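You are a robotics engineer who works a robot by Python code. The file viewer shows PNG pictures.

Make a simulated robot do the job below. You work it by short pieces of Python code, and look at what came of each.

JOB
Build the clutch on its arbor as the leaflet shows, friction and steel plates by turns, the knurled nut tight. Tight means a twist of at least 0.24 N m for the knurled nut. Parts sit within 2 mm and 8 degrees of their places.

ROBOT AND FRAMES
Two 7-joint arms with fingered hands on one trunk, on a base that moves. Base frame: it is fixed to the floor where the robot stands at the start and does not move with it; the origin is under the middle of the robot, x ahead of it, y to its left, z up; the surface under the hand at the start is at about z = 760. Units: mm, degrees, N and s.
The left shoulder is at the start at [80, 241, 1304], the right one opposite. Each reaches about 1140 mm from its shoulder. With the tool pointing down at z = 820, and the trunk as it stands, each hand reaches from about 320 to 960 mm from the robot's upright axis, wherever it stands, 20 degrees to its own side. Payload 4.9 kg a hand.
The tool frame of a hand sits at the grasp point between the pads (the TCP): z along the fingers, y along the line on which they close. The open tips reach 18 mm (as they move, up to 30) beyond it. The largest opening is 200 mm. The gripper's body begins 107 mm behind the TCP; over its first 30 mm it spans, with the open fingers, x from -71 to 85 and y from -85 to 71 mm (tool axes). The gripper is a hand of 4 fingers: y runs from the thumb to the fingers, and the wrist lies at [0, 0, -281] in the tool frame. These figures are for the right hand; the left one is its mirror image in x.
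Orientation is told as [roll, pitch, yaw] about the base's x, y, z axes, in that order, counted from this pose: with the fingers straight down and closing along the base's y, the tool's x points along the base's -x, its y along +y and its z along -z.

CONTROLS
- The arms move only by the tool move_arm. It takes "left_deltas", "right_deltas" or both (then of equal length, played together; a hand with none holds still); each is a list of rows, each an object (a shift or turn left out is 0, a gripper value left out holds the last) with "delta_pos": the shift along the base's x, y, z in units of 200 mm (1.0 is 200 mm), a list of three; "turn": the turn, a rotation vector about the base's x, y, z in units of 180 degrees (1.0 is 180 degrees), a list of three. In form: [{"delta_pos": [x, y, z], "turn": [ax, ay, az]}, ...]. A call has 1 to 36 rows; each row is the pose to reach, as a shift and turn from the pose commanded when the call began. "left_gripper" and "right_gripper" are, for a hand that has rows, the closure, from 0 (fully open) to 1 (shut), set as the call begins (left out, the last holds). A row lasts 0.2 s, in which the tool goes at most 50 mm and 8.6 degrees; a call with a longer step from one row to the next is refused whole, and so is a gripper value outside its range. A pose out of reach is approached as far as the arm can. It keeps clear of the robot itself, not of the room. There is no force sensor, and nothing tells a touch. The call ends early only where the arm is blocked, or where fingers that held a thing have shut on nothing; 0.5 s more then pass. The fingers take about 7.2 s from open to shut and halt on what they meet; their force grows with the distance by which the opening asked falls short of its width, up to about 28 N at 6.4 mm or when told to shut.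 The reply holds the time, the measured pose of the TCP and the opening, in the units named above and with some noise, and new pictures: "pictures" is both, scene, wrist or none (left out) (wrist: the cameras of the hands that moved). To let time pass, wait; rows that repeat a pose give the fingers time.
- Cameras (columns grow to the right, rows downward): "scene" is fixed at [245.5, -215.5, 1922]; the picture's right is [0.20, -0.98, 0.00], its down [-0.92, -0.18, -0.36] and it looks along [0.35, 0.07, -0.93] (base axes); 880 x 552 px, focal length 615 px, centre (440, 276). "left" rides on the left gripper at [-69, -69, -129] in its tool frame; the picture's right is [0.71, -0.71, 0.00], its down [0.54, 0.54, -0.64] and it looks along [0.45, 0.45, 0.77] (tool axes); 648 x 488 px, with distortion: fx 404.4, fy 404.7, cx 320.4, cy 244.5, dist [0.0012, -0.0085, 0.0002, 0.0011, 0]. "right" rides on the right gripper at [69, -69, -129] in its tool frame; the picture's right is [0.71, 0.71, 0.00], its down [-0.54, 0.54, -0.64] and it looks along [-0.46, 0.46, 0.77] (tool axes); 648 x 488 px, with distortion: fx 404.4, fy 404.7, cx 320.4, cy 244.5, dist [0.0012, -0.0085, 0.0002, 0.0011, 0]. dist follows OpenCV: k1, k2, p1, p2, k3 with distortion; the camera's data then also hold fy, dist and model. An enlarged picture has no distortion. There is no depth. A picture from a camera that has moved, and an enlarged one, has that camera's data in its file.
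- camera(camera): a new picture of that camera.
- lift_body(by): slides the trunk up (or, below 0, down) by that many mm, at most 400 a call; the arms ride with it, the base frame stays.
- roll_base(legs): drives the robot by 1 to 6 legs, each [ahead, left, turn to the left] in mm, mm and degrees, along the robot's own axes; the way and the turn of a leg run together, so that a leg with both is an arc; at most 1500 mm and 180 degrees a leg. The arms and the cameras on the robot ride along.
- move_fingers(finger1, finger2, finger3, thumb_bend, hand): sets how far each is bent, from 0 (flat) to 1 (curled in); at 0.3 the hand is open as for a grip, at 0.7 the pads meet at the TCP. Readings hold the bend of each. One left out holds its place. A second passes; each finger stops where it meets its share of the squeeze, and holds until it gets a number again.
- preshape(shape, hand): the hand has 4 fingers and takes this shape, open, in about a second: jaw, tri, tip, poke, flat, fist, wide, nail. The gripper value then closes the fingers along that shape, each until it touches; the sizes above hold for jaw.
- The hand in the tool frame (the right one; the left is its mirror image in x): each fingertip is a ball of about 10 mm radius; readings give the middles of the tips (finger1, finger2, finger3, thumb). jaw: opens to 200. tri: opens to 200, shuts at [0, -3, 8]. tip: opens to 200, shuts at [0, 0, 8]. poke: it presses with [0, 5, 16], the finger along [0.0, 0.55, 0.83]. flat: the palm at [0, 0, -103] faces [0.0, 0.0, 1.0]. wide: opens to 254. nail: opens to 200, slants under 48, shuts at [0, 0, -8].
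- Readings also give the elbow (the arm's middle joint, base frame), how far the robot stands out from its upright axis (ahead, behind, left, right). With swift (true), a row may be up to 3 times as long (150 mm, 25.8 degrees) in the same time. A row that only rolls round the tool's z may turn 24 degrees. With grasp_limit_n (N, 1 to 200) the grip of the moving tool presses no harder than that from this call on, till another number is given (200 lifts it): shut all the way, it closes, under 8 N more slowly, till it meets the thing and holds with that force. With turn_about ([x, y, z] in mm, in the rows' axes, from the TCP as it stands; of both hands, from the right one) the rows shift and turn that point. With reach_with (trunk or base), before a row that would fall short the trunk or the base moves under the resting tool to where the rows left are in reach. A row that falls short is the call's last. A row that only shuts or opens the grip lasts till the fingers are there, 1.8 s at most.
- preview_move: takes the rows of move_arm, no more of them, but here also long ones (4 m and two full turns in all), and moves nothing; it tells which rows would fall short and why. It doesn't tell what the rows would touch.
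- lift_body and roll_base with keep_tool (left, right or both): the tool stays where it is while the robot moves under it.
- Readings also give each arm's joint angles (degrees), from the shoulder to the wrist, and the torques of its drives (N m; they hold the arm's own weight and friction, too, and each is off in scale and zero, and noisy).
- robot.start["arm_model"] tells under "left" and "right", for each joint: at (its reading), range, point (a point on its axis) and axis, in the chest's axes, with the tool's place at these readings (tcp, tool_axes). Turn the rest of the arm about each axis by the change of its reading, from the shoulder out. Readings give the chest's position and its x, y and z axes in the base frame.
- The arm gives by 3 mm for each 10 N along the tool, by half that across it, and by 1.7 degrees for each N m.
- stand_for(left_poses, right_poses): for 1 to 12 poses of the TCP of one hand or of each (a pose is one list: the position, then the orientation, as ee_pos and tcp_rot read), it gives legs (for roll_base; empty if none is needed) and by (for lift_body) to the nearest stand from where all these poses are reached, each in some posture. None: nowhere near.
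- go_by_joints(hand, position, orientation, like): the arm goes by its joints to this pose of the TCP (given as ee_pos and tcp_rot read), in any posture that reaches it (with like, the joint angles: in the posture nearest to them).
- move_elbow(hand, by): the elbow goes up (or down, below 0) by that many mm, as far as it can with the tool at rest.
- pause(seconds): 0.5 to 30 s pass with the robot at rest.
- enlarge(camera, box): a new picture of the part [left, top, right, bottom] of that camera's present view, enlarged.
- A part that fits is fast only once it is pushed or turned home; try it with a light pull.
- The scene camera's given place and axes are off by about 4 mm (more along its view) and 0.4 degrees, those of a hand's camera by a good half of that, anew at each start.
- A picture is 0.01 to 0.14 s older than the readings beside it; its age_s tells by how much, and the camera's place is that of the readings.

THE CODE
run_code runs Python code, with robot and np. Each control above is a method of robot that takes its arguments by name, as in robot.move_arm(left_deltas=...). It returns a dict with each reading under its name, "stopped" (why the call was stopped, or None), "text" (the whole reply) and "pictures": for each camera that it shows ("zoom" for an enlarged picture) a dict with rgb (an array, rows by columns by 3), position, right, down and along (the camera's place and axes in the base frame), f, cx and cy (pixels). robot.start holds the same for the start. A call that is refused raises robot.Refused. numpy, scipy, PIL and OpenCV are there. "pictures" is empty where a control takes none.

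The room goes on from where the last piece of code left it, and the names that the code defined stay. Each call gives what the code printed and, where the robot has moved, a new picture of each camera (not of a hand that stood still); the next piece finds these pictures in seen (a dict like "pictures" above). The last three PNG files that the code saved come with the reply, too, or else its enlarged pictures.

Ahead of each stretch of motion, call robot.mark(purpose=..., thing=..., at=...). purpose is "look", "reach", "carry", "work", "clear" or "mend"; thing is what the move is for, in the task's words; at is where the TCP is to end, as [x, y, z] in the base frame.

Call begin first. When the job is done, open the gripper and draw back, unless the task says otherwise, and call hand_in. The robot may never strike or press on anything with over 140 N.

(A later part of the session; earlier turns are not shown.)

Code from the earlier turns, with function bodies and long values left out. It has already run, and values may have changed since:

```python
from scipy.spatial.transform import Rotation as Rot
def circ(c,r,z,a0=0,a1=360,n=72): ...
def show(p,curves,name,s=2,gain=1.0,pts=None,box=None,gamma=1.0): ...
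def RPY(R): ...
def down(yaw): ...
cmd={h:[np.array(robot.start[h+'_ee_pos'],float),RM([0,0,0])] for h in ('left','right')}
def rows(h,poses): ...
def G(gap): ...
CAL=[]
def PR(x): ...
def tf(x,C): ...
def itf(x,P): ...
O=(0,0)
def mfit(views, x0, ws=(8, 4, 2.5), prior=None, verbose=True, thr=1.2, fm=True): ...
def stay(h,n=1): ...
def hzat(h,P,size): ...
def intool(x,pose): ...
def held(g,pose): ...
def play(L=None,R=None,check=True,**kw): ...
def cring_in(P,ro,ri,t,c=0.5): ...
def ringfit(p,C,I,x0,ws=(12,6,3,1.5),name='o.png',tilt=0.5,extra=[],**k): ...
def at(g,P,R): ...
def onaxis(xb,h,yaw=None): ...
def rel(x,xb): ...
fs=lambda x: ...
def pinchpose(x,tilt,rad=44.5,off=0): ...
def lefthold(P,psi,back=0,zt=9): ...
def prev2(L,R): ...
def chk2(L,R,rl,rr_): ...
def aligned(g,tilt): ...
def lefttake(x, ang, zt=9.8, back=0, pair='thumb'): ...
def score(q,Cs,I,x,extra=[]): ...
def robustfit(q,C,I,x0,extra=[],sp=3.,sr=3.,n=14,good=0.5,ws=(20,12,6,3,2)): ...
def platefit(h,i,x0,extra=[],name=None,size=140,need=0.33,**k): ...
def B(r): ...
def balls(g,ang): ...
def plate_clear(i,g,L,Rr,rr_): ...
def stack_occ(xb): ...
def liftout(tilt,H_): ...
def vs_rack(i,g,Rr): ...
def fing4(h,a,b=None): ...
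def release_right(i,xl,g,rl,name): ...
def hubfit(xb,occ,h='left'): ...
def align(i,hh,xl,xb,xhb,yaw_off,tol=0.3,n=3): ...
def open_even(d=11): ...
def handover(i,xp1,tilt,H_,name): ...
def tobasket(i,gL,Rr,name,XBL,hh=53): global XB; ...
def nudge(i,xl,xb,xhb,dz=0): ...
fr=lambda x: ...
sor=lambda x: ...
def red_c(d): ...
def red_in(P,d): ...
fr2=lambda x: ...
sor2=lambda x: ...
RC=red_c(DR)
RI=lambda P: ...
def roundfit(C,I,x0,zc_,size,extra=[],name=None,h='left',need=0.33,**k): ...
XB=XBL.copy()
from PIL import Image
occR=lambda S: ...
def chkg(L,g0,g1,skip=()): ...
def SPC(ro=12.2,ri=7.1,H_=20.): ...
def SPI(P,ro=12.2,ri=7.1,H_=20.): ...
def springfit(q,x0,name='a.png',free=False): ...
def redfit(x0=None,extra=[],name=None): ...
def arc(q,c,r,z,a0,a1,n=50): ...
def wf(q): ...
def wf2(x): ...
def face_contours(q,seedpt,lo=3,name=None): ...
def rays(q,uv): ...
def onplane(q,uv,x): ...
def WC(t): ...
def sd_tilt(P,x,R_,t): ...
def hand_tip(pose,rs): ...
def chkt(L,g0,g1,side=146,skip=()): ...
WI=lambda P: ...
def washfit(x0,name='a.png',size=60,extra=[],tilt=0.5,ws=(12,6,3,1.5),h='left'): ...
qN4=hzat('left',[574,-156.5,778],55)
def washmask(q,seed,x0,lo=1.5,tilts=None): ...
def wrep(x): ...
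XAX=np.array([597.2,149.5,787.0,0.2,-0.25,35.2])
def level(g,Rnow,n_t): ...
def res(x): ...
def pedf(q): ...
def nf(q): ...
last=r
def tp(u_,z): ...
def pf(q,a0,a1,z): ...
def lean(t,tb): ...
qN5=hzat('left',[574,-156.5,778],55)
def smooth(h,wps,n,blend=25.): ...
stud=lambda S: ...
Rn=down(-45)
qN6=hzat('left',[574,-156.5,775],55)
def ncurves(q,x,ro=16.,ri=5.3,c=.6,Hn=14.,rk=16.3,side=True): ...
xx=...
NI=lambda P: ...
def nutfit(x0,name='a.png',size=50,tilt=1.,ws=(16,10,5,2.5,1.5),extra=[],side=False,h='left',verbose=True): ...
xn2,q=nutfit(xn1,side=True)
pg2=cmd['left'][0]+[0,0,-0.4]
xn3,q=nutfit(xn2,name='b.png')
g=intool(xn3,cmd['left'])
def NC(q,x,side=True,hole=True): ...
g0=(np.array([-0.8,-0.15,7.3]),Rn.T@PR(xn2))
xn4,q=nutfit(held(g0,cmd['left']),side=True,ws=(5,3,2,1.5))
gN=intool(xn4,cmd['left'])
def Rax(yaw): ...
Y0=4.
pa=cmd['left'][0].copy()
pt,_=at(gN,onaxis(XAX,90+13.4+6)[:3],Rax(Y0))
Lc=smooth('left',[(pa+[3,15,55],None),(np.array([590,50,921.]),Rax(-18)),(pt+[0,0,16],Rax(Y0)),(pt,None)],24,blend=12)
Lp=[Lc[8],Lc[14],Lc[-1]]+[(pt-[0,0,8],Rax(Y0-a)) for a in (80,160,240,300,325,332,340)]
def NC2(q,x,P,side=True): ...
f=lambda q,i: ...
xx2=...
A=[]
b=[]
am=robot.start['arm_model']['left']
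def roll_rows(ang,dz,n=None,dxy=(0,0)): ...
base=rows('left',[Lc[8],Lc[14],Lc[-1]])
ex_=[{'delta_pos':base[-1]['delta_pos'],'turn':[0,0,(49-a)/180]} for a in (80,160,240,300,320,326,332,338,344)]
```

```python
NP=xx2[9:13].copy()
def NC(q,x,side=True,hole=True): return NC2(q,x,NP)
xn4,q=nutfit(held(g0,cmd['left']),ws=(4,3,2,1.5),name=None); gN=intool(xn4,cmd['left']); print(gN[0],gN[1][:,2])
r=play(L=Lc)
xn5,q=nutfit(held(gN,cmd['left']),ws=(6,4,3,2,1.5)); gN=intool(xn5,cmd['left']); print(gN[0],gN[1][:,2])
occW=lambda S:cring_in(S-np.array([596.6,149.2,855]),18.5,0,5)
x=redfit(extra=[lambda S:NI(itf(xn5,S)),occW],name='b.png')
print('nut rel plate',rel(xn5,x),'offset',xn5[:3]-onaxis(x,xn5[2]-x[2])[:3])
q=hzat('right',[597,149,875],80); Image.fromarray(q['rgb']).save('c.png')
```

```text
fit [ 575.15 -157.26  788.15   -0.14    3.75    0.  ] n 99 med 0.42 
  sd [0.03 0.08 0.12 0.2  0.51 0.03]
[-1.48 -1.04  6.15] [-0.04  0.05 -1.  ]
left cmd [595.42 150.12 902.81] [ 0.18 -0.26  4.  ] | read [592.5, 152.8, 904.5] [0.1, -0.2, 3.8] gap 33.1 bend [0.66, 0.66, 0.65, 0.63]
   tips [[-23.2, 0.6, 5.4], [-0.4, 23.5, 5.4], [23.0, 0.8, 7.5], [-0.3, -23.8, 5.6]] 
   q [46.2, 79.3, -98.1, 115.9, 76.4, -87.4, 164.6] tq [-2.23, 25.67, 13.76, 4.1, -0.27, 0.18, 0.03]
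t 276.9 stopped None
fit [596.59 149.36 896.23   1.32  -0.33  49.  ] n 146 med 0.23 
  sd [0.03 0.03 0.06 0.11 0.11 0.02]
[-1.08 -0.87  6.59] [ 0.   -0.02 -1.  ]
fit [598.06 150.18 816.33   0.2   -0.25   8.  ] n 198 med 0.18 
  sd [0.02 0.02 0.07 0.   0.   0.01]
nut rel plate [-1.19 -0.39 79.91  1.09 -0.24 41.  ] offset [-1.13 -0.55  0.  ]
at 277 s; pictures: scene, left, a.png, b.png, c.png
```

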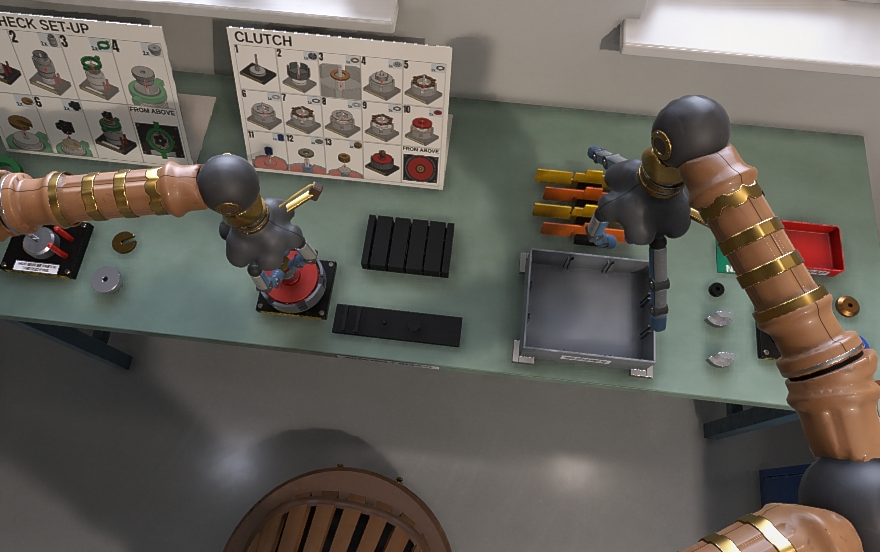

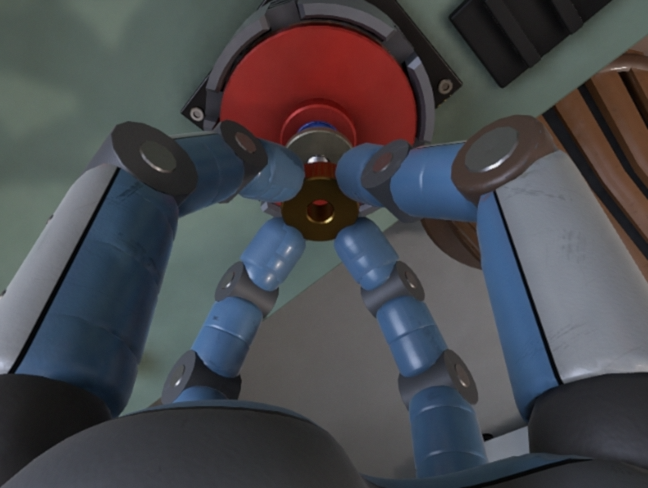

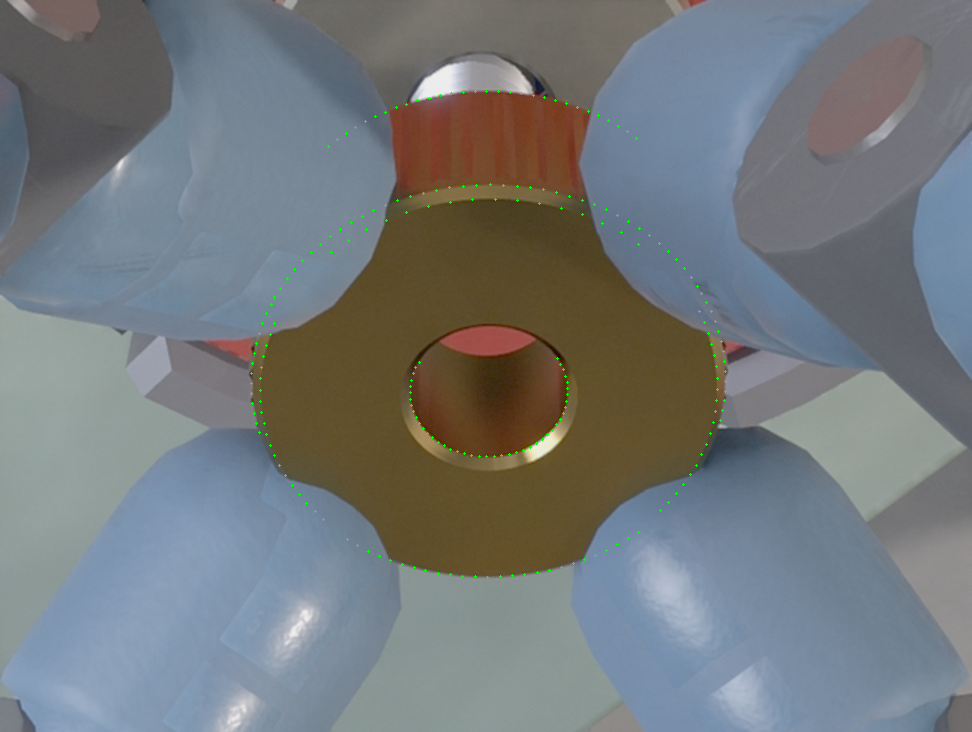

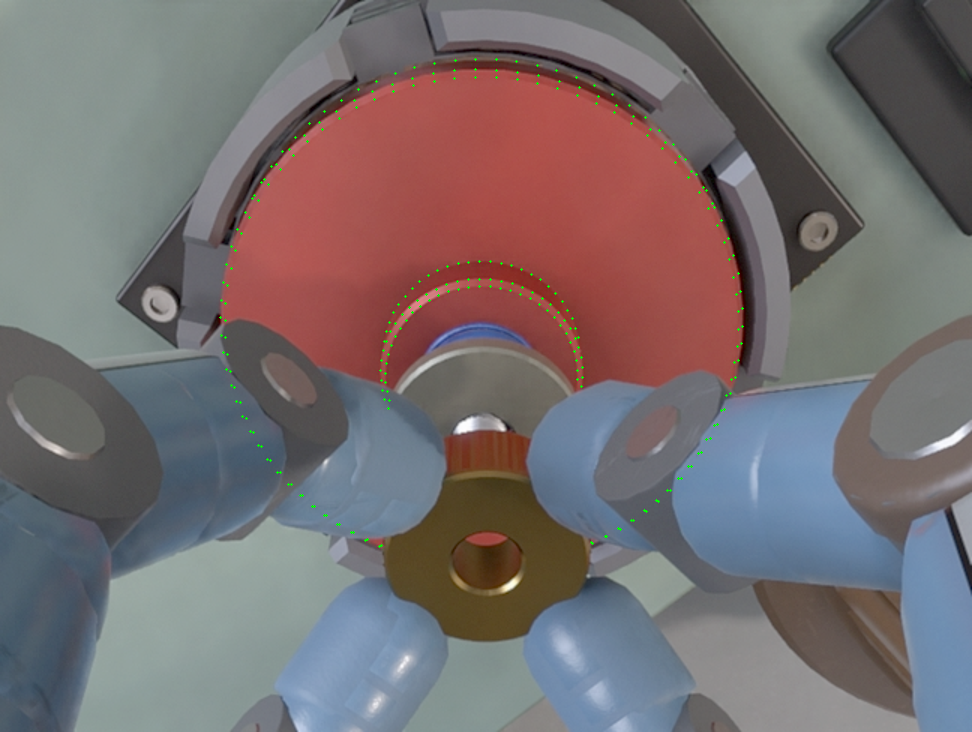

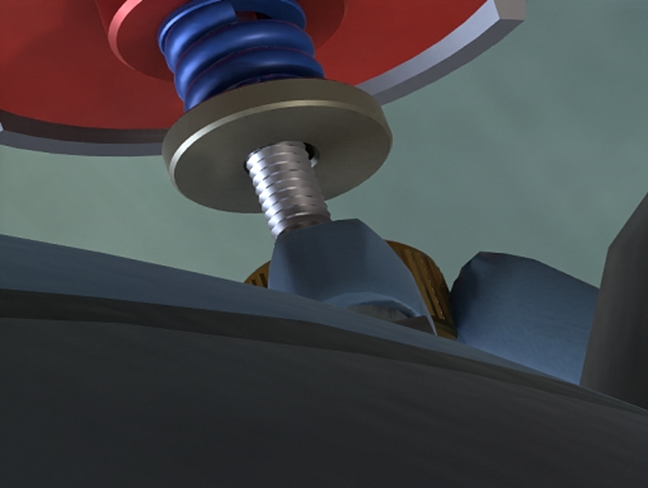

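```python
def nutrel(x0=None,name='a.png',ws=(10,6,4,3,2,1.5),tilt=1.,name2=None):
    x0=held(gN,cmd['left']) if x0 is None else x0
    xn,q=nutfit(x0,ws=ws,name=name,tilt=tilt,verbose=False,extra=[stud])
    qq=hzat('left',[597,149.5,825],150)
    x=ringfit(qq,RC,RI,np.array([597,149.8,816,0.2,-0.25,8]),ws=(12,8,4,2),name=name2,tilt=200,verbose=False,extra=[lambda S:cring_in(S-np.array([597,149.3,835]),12.5,0,20),lambda S:NI(itf(xn,S)),occW])
    off=xn[:3]-onaxis(x,xn[2]-x[2])[:3]; g=intool(xn,cmd['left'])
    print('plate',x[:3],'| nut rim h %.2f'%(xn[2]-x[2]),'bottom h %.2f'%(xn[2]-x[2]-13.3),'off',off[:2],'tilt',xn[3:5]-x[3:5],'in tool',g[0])
    return xn,x,off,g
pa,Rr=cmd['left'][0].copy(),cmd['left'][1].copy()
r=play(L=[(pa+np.array([1.05,0.35,-4.6])*t,Rr) for t in (.5,.85,1)])
xn6,xp,off,g=nutrel()
```

```text
left cmd [596.47 150.47 898.21] [ 0.18 -0.26  4.  ] | read [595.3, 152.6, 901.1] [0.1, -0.2, 3.8] gap 33.1 bend [0.66, 0.66, 0.65, 0.63]
   tips [[-23.2, 0.6, 5.4], [-0.4, 23.5, 5.4], [23.0, 0.8, 7.5], [-0.3, -23.8, 5.6]] 
   q [46.0, 79.5, -98.7, 115.5, 76.3, -86.7, 164.5] tq [-1.56, 25.29, 13.6, 4.79, 0.0, 0.12, 0.07]
t 277.7 stopped None
plate [597.21 150.34 815.87] | nut rim h 75.73 bottom h 62.43 off [ 0.74 -0.35] tilt [ 1.16 -0.08] in tool [-1.07 -0.85  6.62]
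at 278 s; pictures: scene, left, a.png
```

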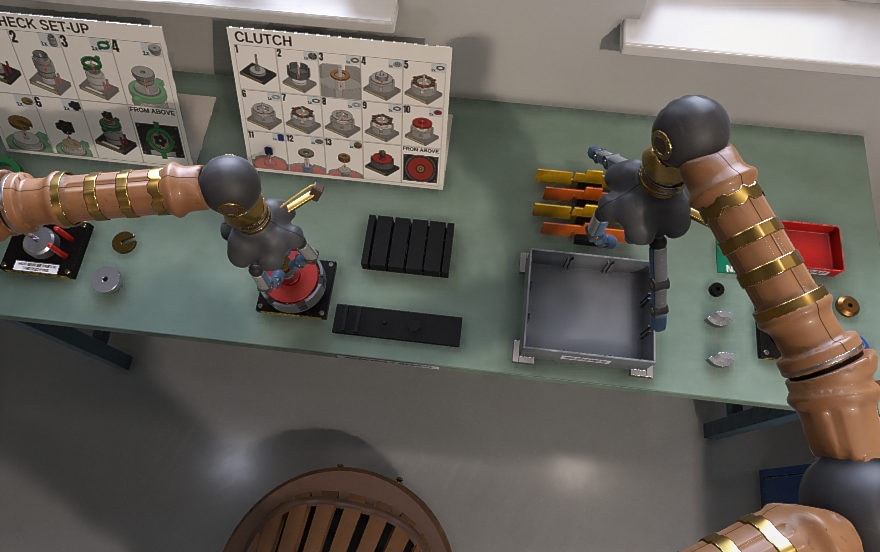

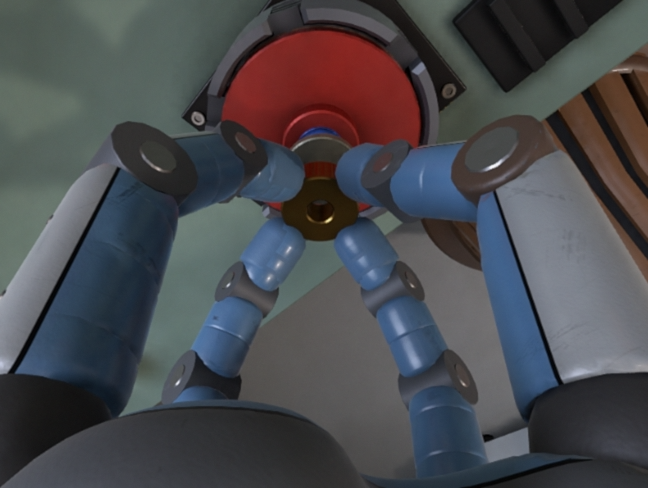

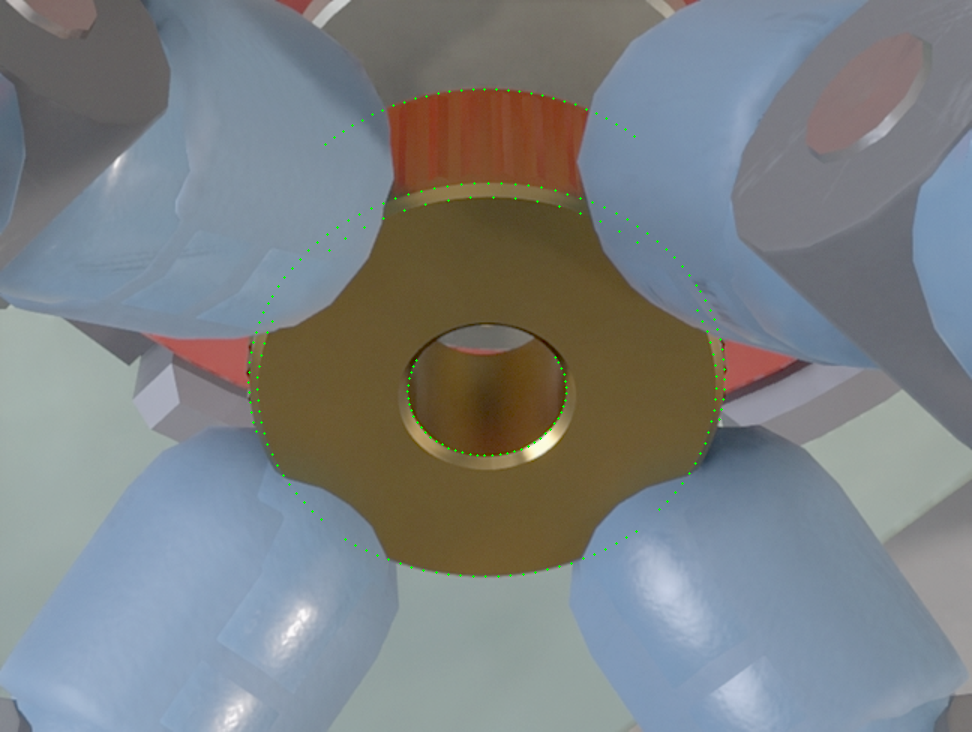

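```python
pa=cmd['left'][0].copy()
r=play(L=[(pa+np.array([-0.3*min(1,2*t),0,-3.2*t]),Rr) for t in (.35,.7,1)])
xn7,xp,off,g=nutrel()
```

```text
left cmd [596.17 150.47 895.01] [ 0.18 -0.26  4.  ] | read [594.4, 152.3, 897.5] [0.1, -0.2, 3.8] gap 33.1 bend [0.66, 0.66, 0.65, 0.63]
   tips [[-23.2, 0.6, 5.4], [-0.4, 23.5, 5.4], [23.0, 0.8, 7.5], [-0.3, -23.8, 5.6]] 
   q [46.0, 79.2, -99.0, 115.5, 75.9, -86.6, 164.6] tq [-1.92, 26.12, 13.12, 5.35, 0.07, 0.1, 0.11]
t 278.6 stopped None
plate [597.65 150.93 815.89] | nut rim h 72.68 bottom h 59.38 off [ 0.11 -0.96] tilt [ 1.25 -0.41] in tool [-1.19 -0.87  6.45]
at 279 s; pictures: scene, left, a.png
```

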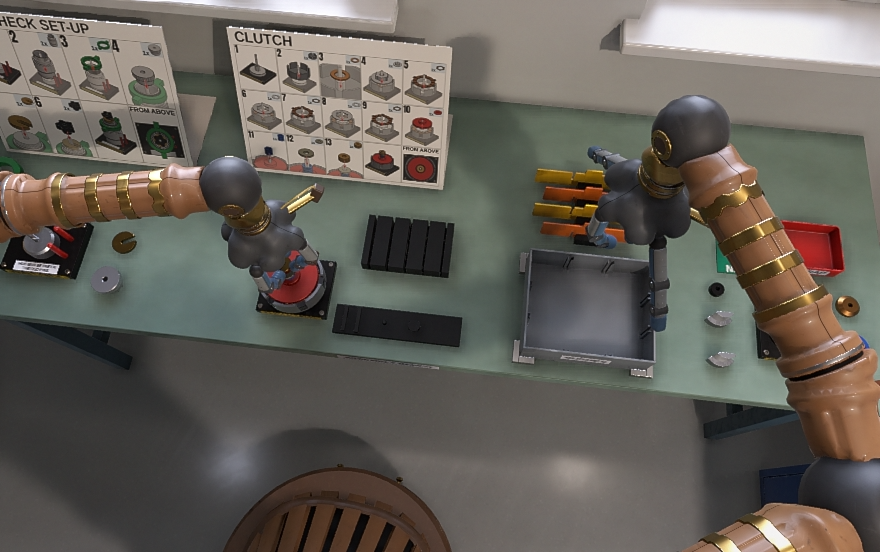

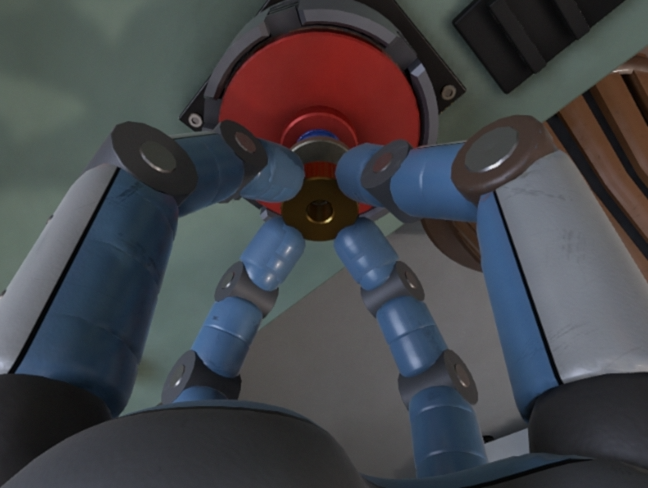

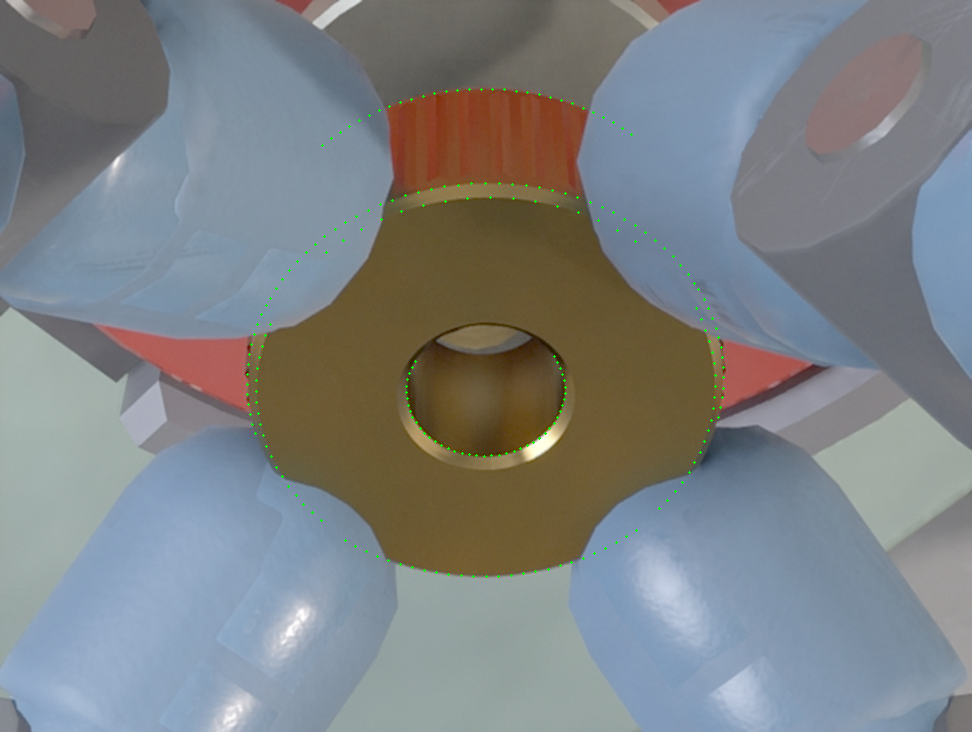

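```python
pa=cmd['left'][0].copy()
r=play(L=[(pa+np.array([0,0.25*t,-2.0*t]),Rr) for t in (.55,1)])
xn8,xp,off,g=nutrel()
```

```text
left cmd [596.17 150.72 893.01] [ 0.18 -0.26  4.  ] | read [594.5, 152.2, 894.6] [0.1, -0.2, 3.8] gap 33.1 bend [0.66, 0.66, 0.65, 0.63]
   tips [[-23.2, 0.6, 5.4], [-0.4, 23.5, 5.4], [23.0, 0.8, 7.5], [-0.3, -23.8, 5.6]] 
   q [46.0, 79.1, -99.1, 115.3, 75.8, -86.5, 164.4] tq [-1.51, 25.45, 13.93, 4.94, -0.28, 0.12, 0.06]
t 279.4 stopped None
plate [597.34 150.89 815.89] | nut rim h 70.58 bottom h 57.28 off [ 0.33 -0.59] tilt [ 0.97 -0.15] in tool [-1.12 -0.77  6.55]
at 279 s; pictures: scene, a.png
```

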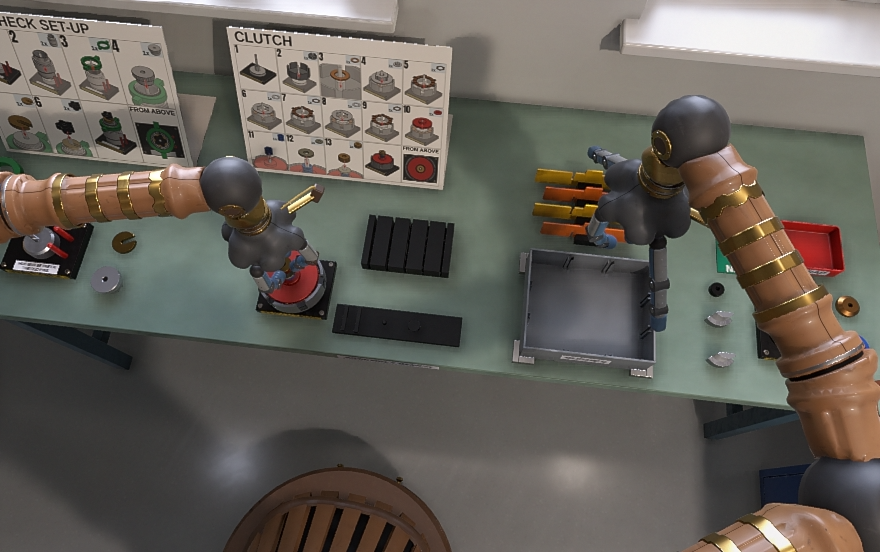

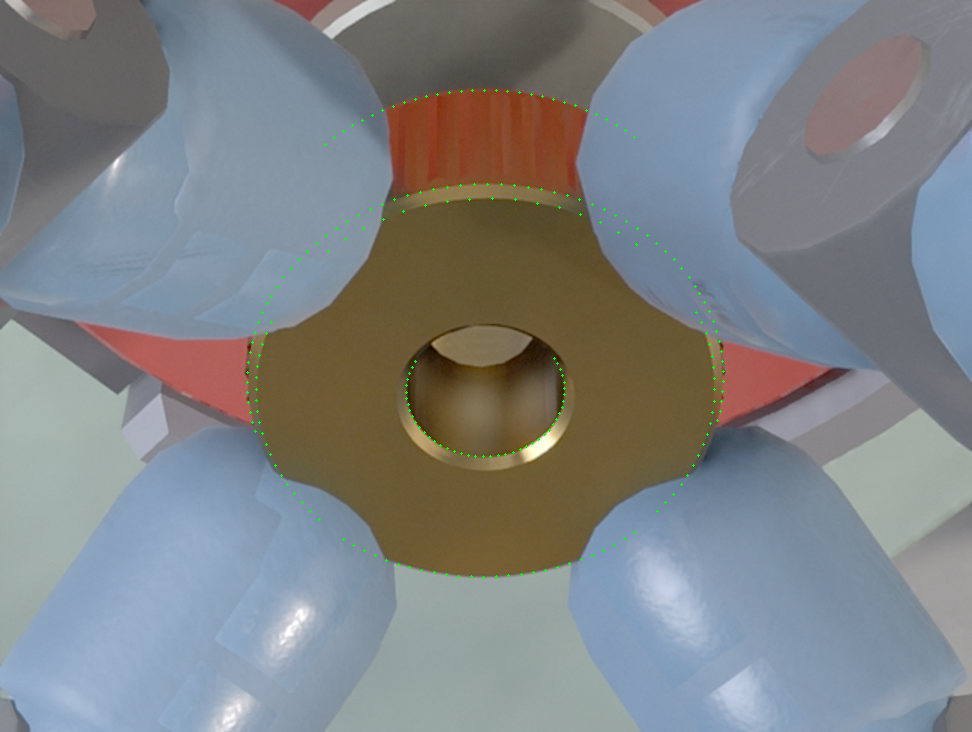

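```python
hprev=xn8[2]-xp[2]
for k in range(6):
    pa=cmd['left'][0].copy()
    r=play(L=[(pa+np.array([0,0,-2.0]),Rr)],quiet=True)
    xn9,xp,off,g=nutrel(); hh=xn9[2]-xp[2]; tq=r['left_joint torques']; print('   z',cmd['left'][0][2].round(2),r['left_ee_pos'],tq)
    if hprev-hh<1.35 or tq[1]<24.2 or hh-13.3<46: break
    hprev=hh
```

```text
plate [597.61 150.82 815.94] | nut rim h 68.67 bottom h 55.37 off [ 0.13 -0.59] tilt [ 0.91 -0.2 ] in tool [-1.19 -0.84  6.41]
   z 891.01 [594.3, 153.2, 894.0] [-1.47, 25.95, 13.47, 4.9, -0.12, 0.18, 0.05]
plate [597.67 150.75 815.91] | nut rim h 66.78 bottom h 53.48 off [ 0.13 -0.56] tilt [ 0.87 -0.31] in tool [-1.25 -0.87  6.33]
   z 889.01 [594.6, 152.4, 889.7] [-2.01, 25.62, 13.47, 5.14, -0.09, 0.03, 0.01]
plate [597.53 150.69 816.02] | nut rim h 64.46 bottom h 51.16 off [ 0.17 -0.39] tilt [ 0.64 -0.36] in tool [-1.18 -0.75  6.53]
   z 887.01 [594.1, 152.8, 890.1] [-1.88, 25.56, 12.93, 5.37, 0.25, -0.01, 0.01]
plate [596.99 150.59 815.25] | nut rim h 63.81 bottom h 50.51 off [ 0.73 -0.4 ] tilt [-0.32 -0.3 ] in tool [-1.19 -0.86  5.96]
   z 885.01 [596.4, 152.2, 887.4] [-2.29, 24.2, 12.52, 5.19, 0.47, -0.1, -0.04]
at 281 s; pictures: scene, left, a.png
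```

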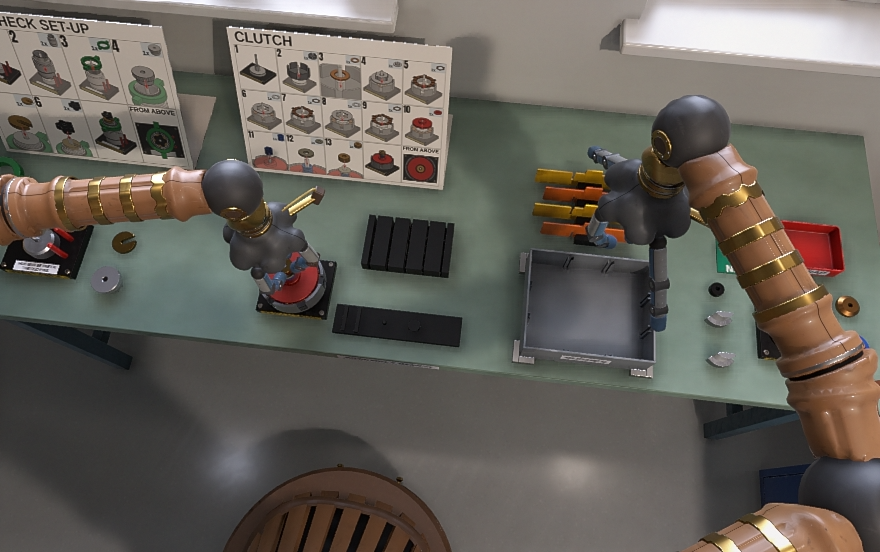

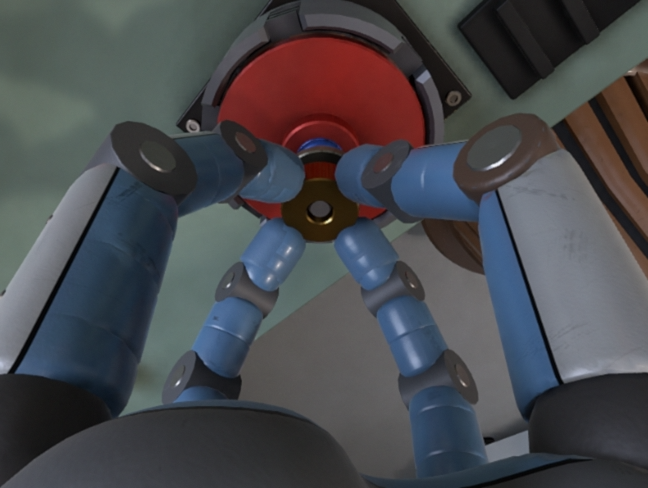

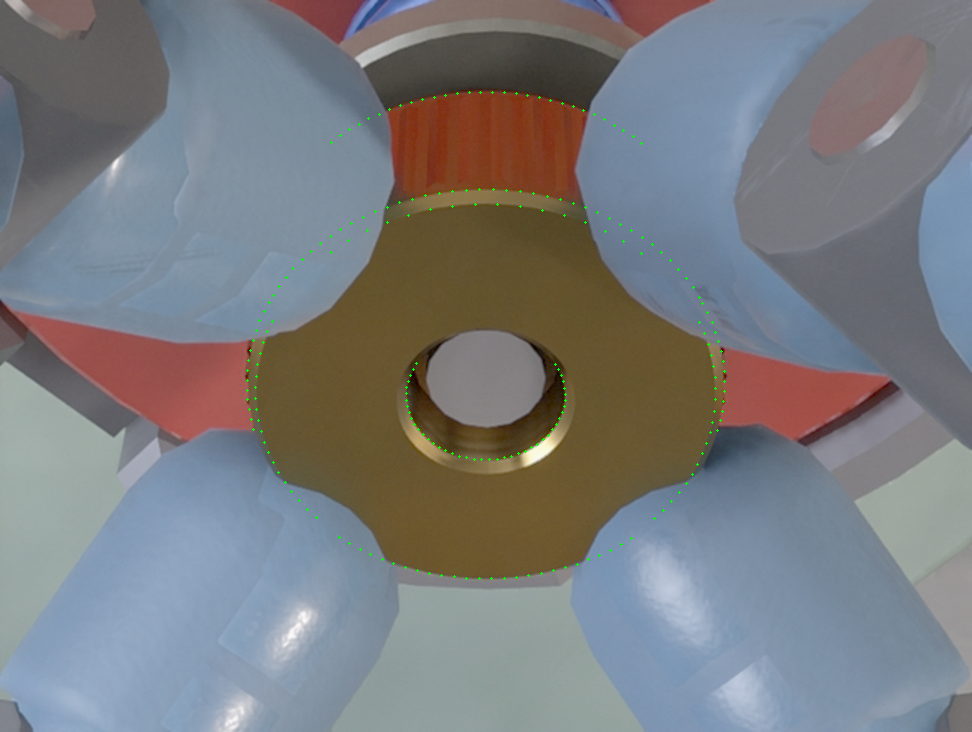

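```python
YAW=[4.0]
def roll(ang,dz,dxy=(0,0),n=None,lg=None,pre=0,**kw):
    global last
    rw=roll_rows(ang,dz,n,dxy); rw=[{'delta_pos':[0.,0.,0.]}]*pre+rw
    t=robot.preview_move(left_deltas=rw)['text']
    if 'every row is in reach' not in t: raise RuntimeError(t)
    if lg is not None: kw['left_gripper']=float(lg)
    r=robot.move_arm(left_deltas=rw,**kw); last=r
    cmd['left']=[cmd['left'][0]+np.array(rw[-1]['delta_pos'])*200,Rot.from_rotvec(np.array(rw[-1]['turn'])*np.pi).as_matrix()@cmd['left'][1]]; YAW[0]+=ang
    print('yaw',YAW[0],'cmd',cmd['left'][0],'read',r['left_ee_pos'],r['left_tcp_rot'],'gap',r['left_finger_gap'],'j7',r['left_joint angles'][6],'tq',r['left_joint torques'],'t',r['time_s'])
    if r['stopped'] or 'short' in r['text']: raise RuntimeError(r['text'])
    return r
robot.mark(purpose='work',thing='knurled nut',at=[596.,150.8,879.])
gN=g
r=roll(-150,-0.7,dxy=(-0.2,0.2))
xn10,xp,off,g=nutrel(name2='b.png'); gN=g
```

```text
yaw -146.0 cmd [595.97 150.93 884.31] read [595.1, 153.9, 885.8] [0.0, 0.1, -146.4] gap 34.3 j7 16.3 tq [-2.58, 26.4, 12.42, 3.58, 0.16, -0.06, 0.08] t 283.2
plate [595.67 150.66 815.39] | nut rim h 63.04 bottom h 49.74 off [-0.12  0.39] tilt [-0.14 -0.  ] in tool [-0.66 -0.31  5.89]
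at 283 s; pictures: scene, left, a.png, b.png
```

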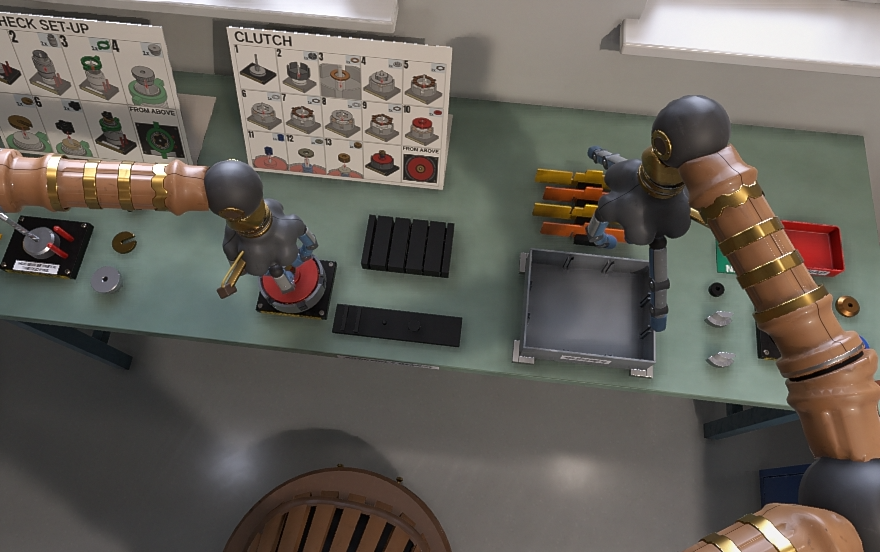

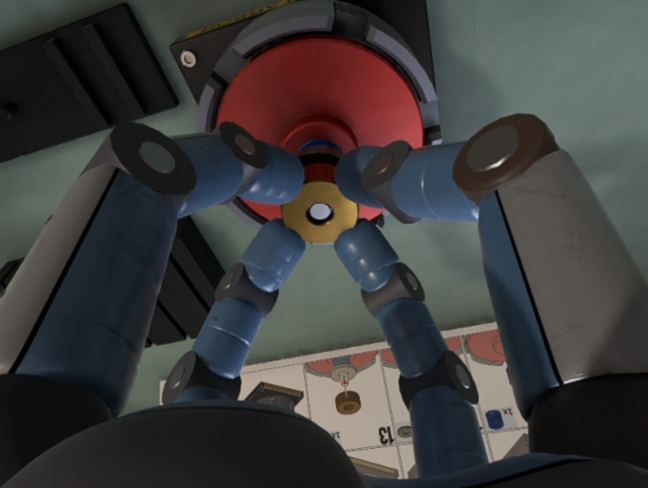

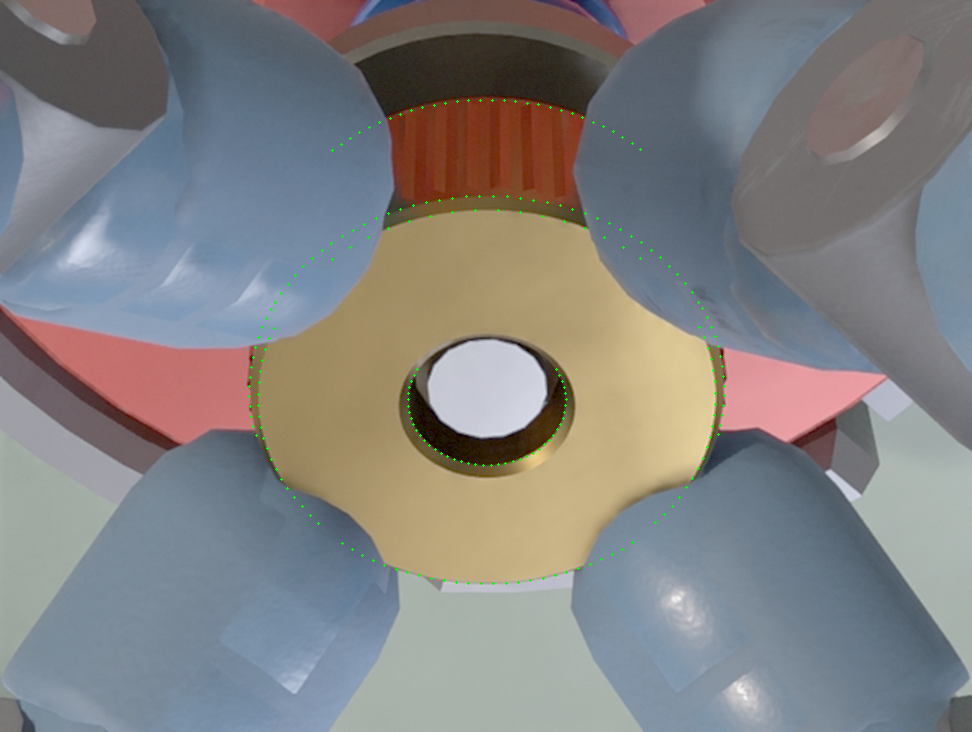

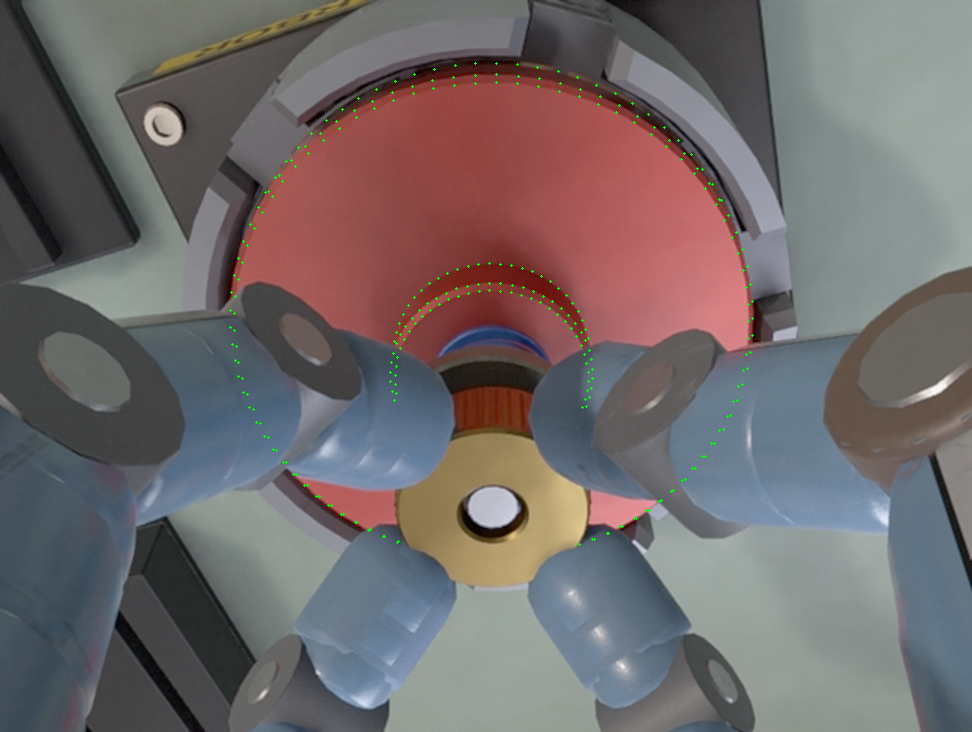

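```python
r=roll(-180,-0.85)
xn11,xp,off,g=nutrel(name='b.png'); gN=g
r=play(L=stay('left',1),lg=G(42))
xn12,xp,off,g=nutrel(); gN=g
q=hzat('right',[597,149,865],70); Image.fromarray(q['rgb']).save('c.png')
```

```text
yaw -326.0 cmd [595.97 150.93 883.46] read [595.1, 152.7, 886.4] [0.1, -0.5, 33.8] gap 33.4 j7 -161.9 tq [-2.58, 25.78, 11.83, 2.64, 0.35, 0.0, 0.03] t 285.7
plate [596.94 151.02 815.52] | nut rim h 61.96 bottom h 48.66 off [0.9 0.2] tilt [-0.33 -0.04] in tool [-1.33 -0.83  5.99]
left cmd [595.97 150.93 883.46] [ 0.03 -0.32 34.  ] | read [594.1, 151.5, 885.5] [0.1, -0.5, 33.8] gap 42.3 bend [0.63, 0.63, 0.62, 0.61]
   tips [[-29.4, 0.1, 6.9], [-0.1, 28.7, 7.0], [29.0, -0.1, 6.8], [-0.2, -28.6, 7.2]] 
   q [40.7, 96.4, -113.1, 115.1, 85.2, -66.6, -161.8] tq [-1.79, 27.56, 12.86, 1.97, -0.16, 0.08, 0.06]
t 287.0 stopped None
plate [597.49 151.16 815.96] | nut rim h 62.14 bottom h 48.84 off [0.85 0.12] tilt [-0.28  0.08] in tool [-1.78 -1.06  5.37]
at 287 s; pictures: scene, left, b.png, a.png, c.png
```

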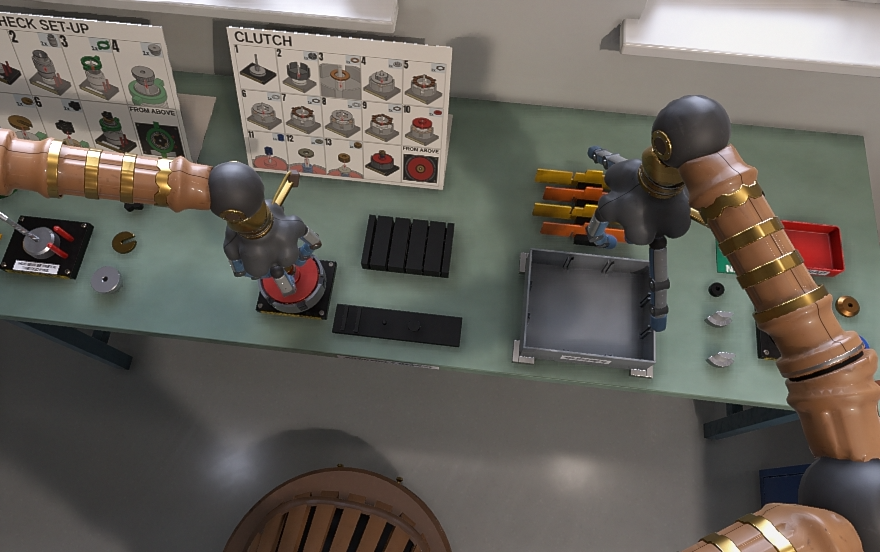

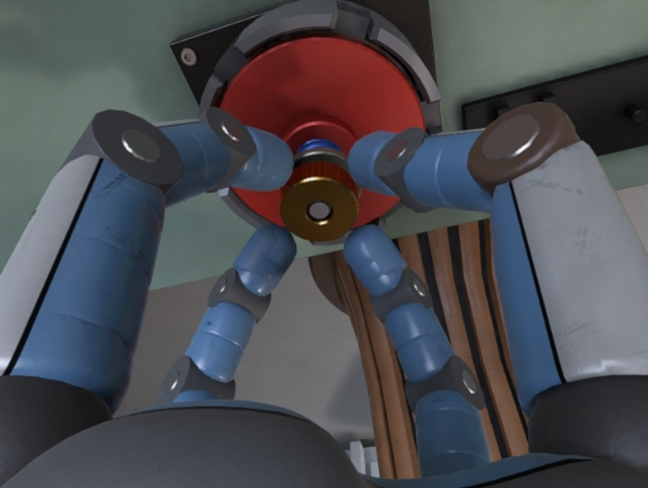

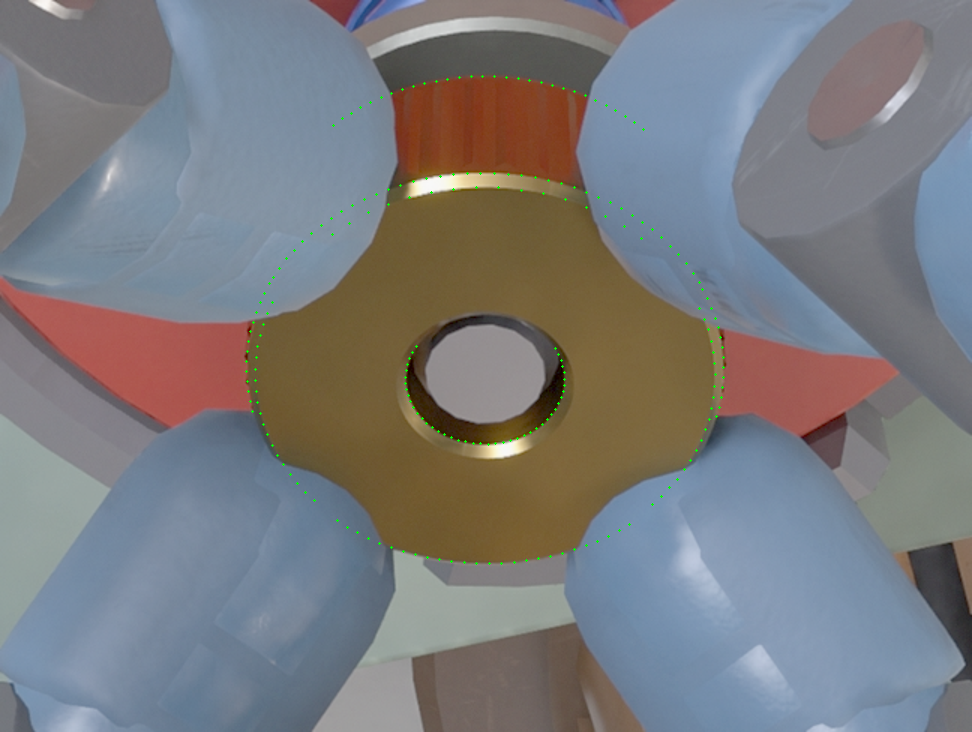

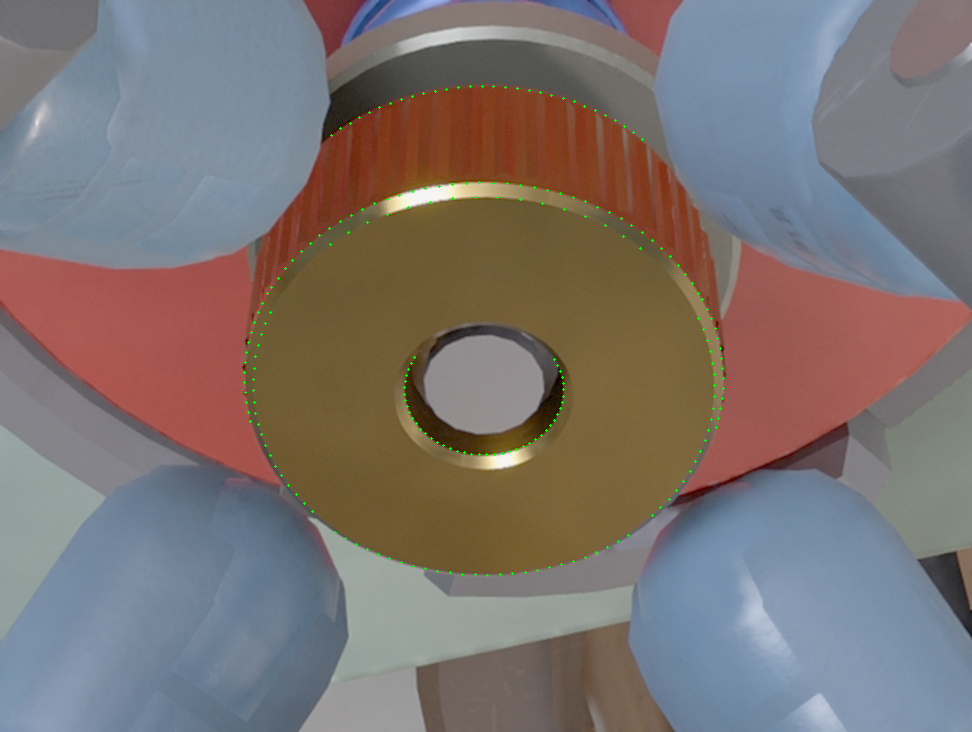

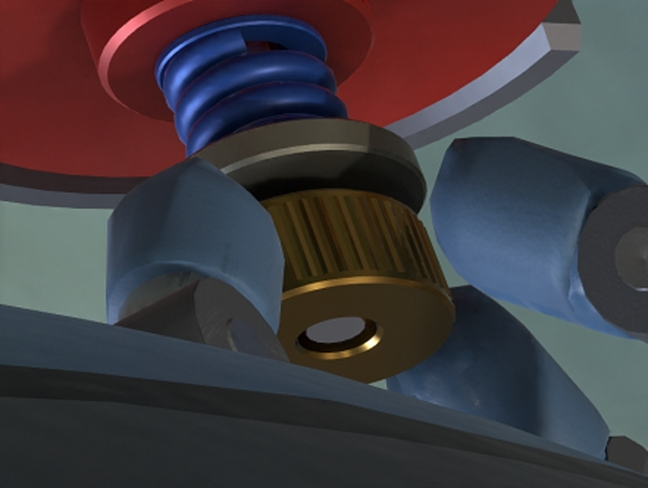

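```python
print(last['left_elbow'])
r=roll(330,0.1,dxy=(0.55,0.0))
xn13,xp,off,g=nutrel(name=None); gN=g
assert np.hypot(g[0][0]+1.0,g[0][1]+.6)<1.6
r=play(L=stay('left',1),lg=G(24),grasp_limit_n=14)
r=roll(-330,-1.8)
xn14,xp,off,g=nutrel(name='b.png'); gN=g
r=play(L=stay('left',1),lg=G(42),quiet=True)
xn15,xp,off,g=nutrel(); gN=g; print(last['left_elbow'])
q=hzat('right',[597,149,865],70); Image.fromarray(q['rgb']).save('c.png')
```

```text
[444.7, 505.6, 1337.5]
yaw 4.0 cmd [596.52 150.93 883.56] read [594.3, 151.8, 885.1] [0.1, -0.1, 4.2] gap 40.8 j7 164.6 tq [-2.35, 25.66, 13.53, 4.49, -0.15, 0.15, 0.01] t 290.8
plate [598.04 150.54 816.47] | nut rim h 62.05 bottom h 48.75 off [ 0.48 -0.17] tilt [-0.25 -0.17] in tool [-1.64 -0.91  5.05]
left cmd [596.52 150.93 883.56] [ 0.18 -0.26  4.  ] | read [593.5, 153.1, 883.6] [0.2, -0.1, 3.8] gap 29.2 bend [0.65, 0.65, 0.65, 0.64]
   tips [[-23.7, 0.5, 7.5], [0.1, 22.7, 7.4], [22.0, -0.8, 6.9], [0.3, -23.2, 7.9]] 
   q [46.0, 78.6, -100.1, 114.9, 74.9, -85.8, 164.3] tq [-1.05, 26.71, 14.65, 4.86, -0.6, -0.04, 0.06]
t 292.0 stopped None
yaw -326.0 cmd [596.53 150.93 881.76] read [593.7, 152.0, 883.9] [0.0, -0.3, 33.9] gap 28.5 j7 -162.0 tq [-0.67, 28.74, 13.56, 2.04, -0.33, -0.39, 0.03] t 295.9
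plate [598.02 151.5  816.91] | nut rim h 61.11 bottom h 47.81 off [ 0.99 -0.09] tilt [-0.19 -0.2 ] in tool [-1.96 -1.02  3.76]
plate [597.66 150.95 816.08] | nut rim h 60.60 bottom h 47.30 off [0.73 0.06] tilt [-0.13  0.01] in tool [-1.22 -1.    5.09]
[443.6, 501.6, 1336.5]
at 297 s; pictures: scene, b.png, a.png, c.png
```

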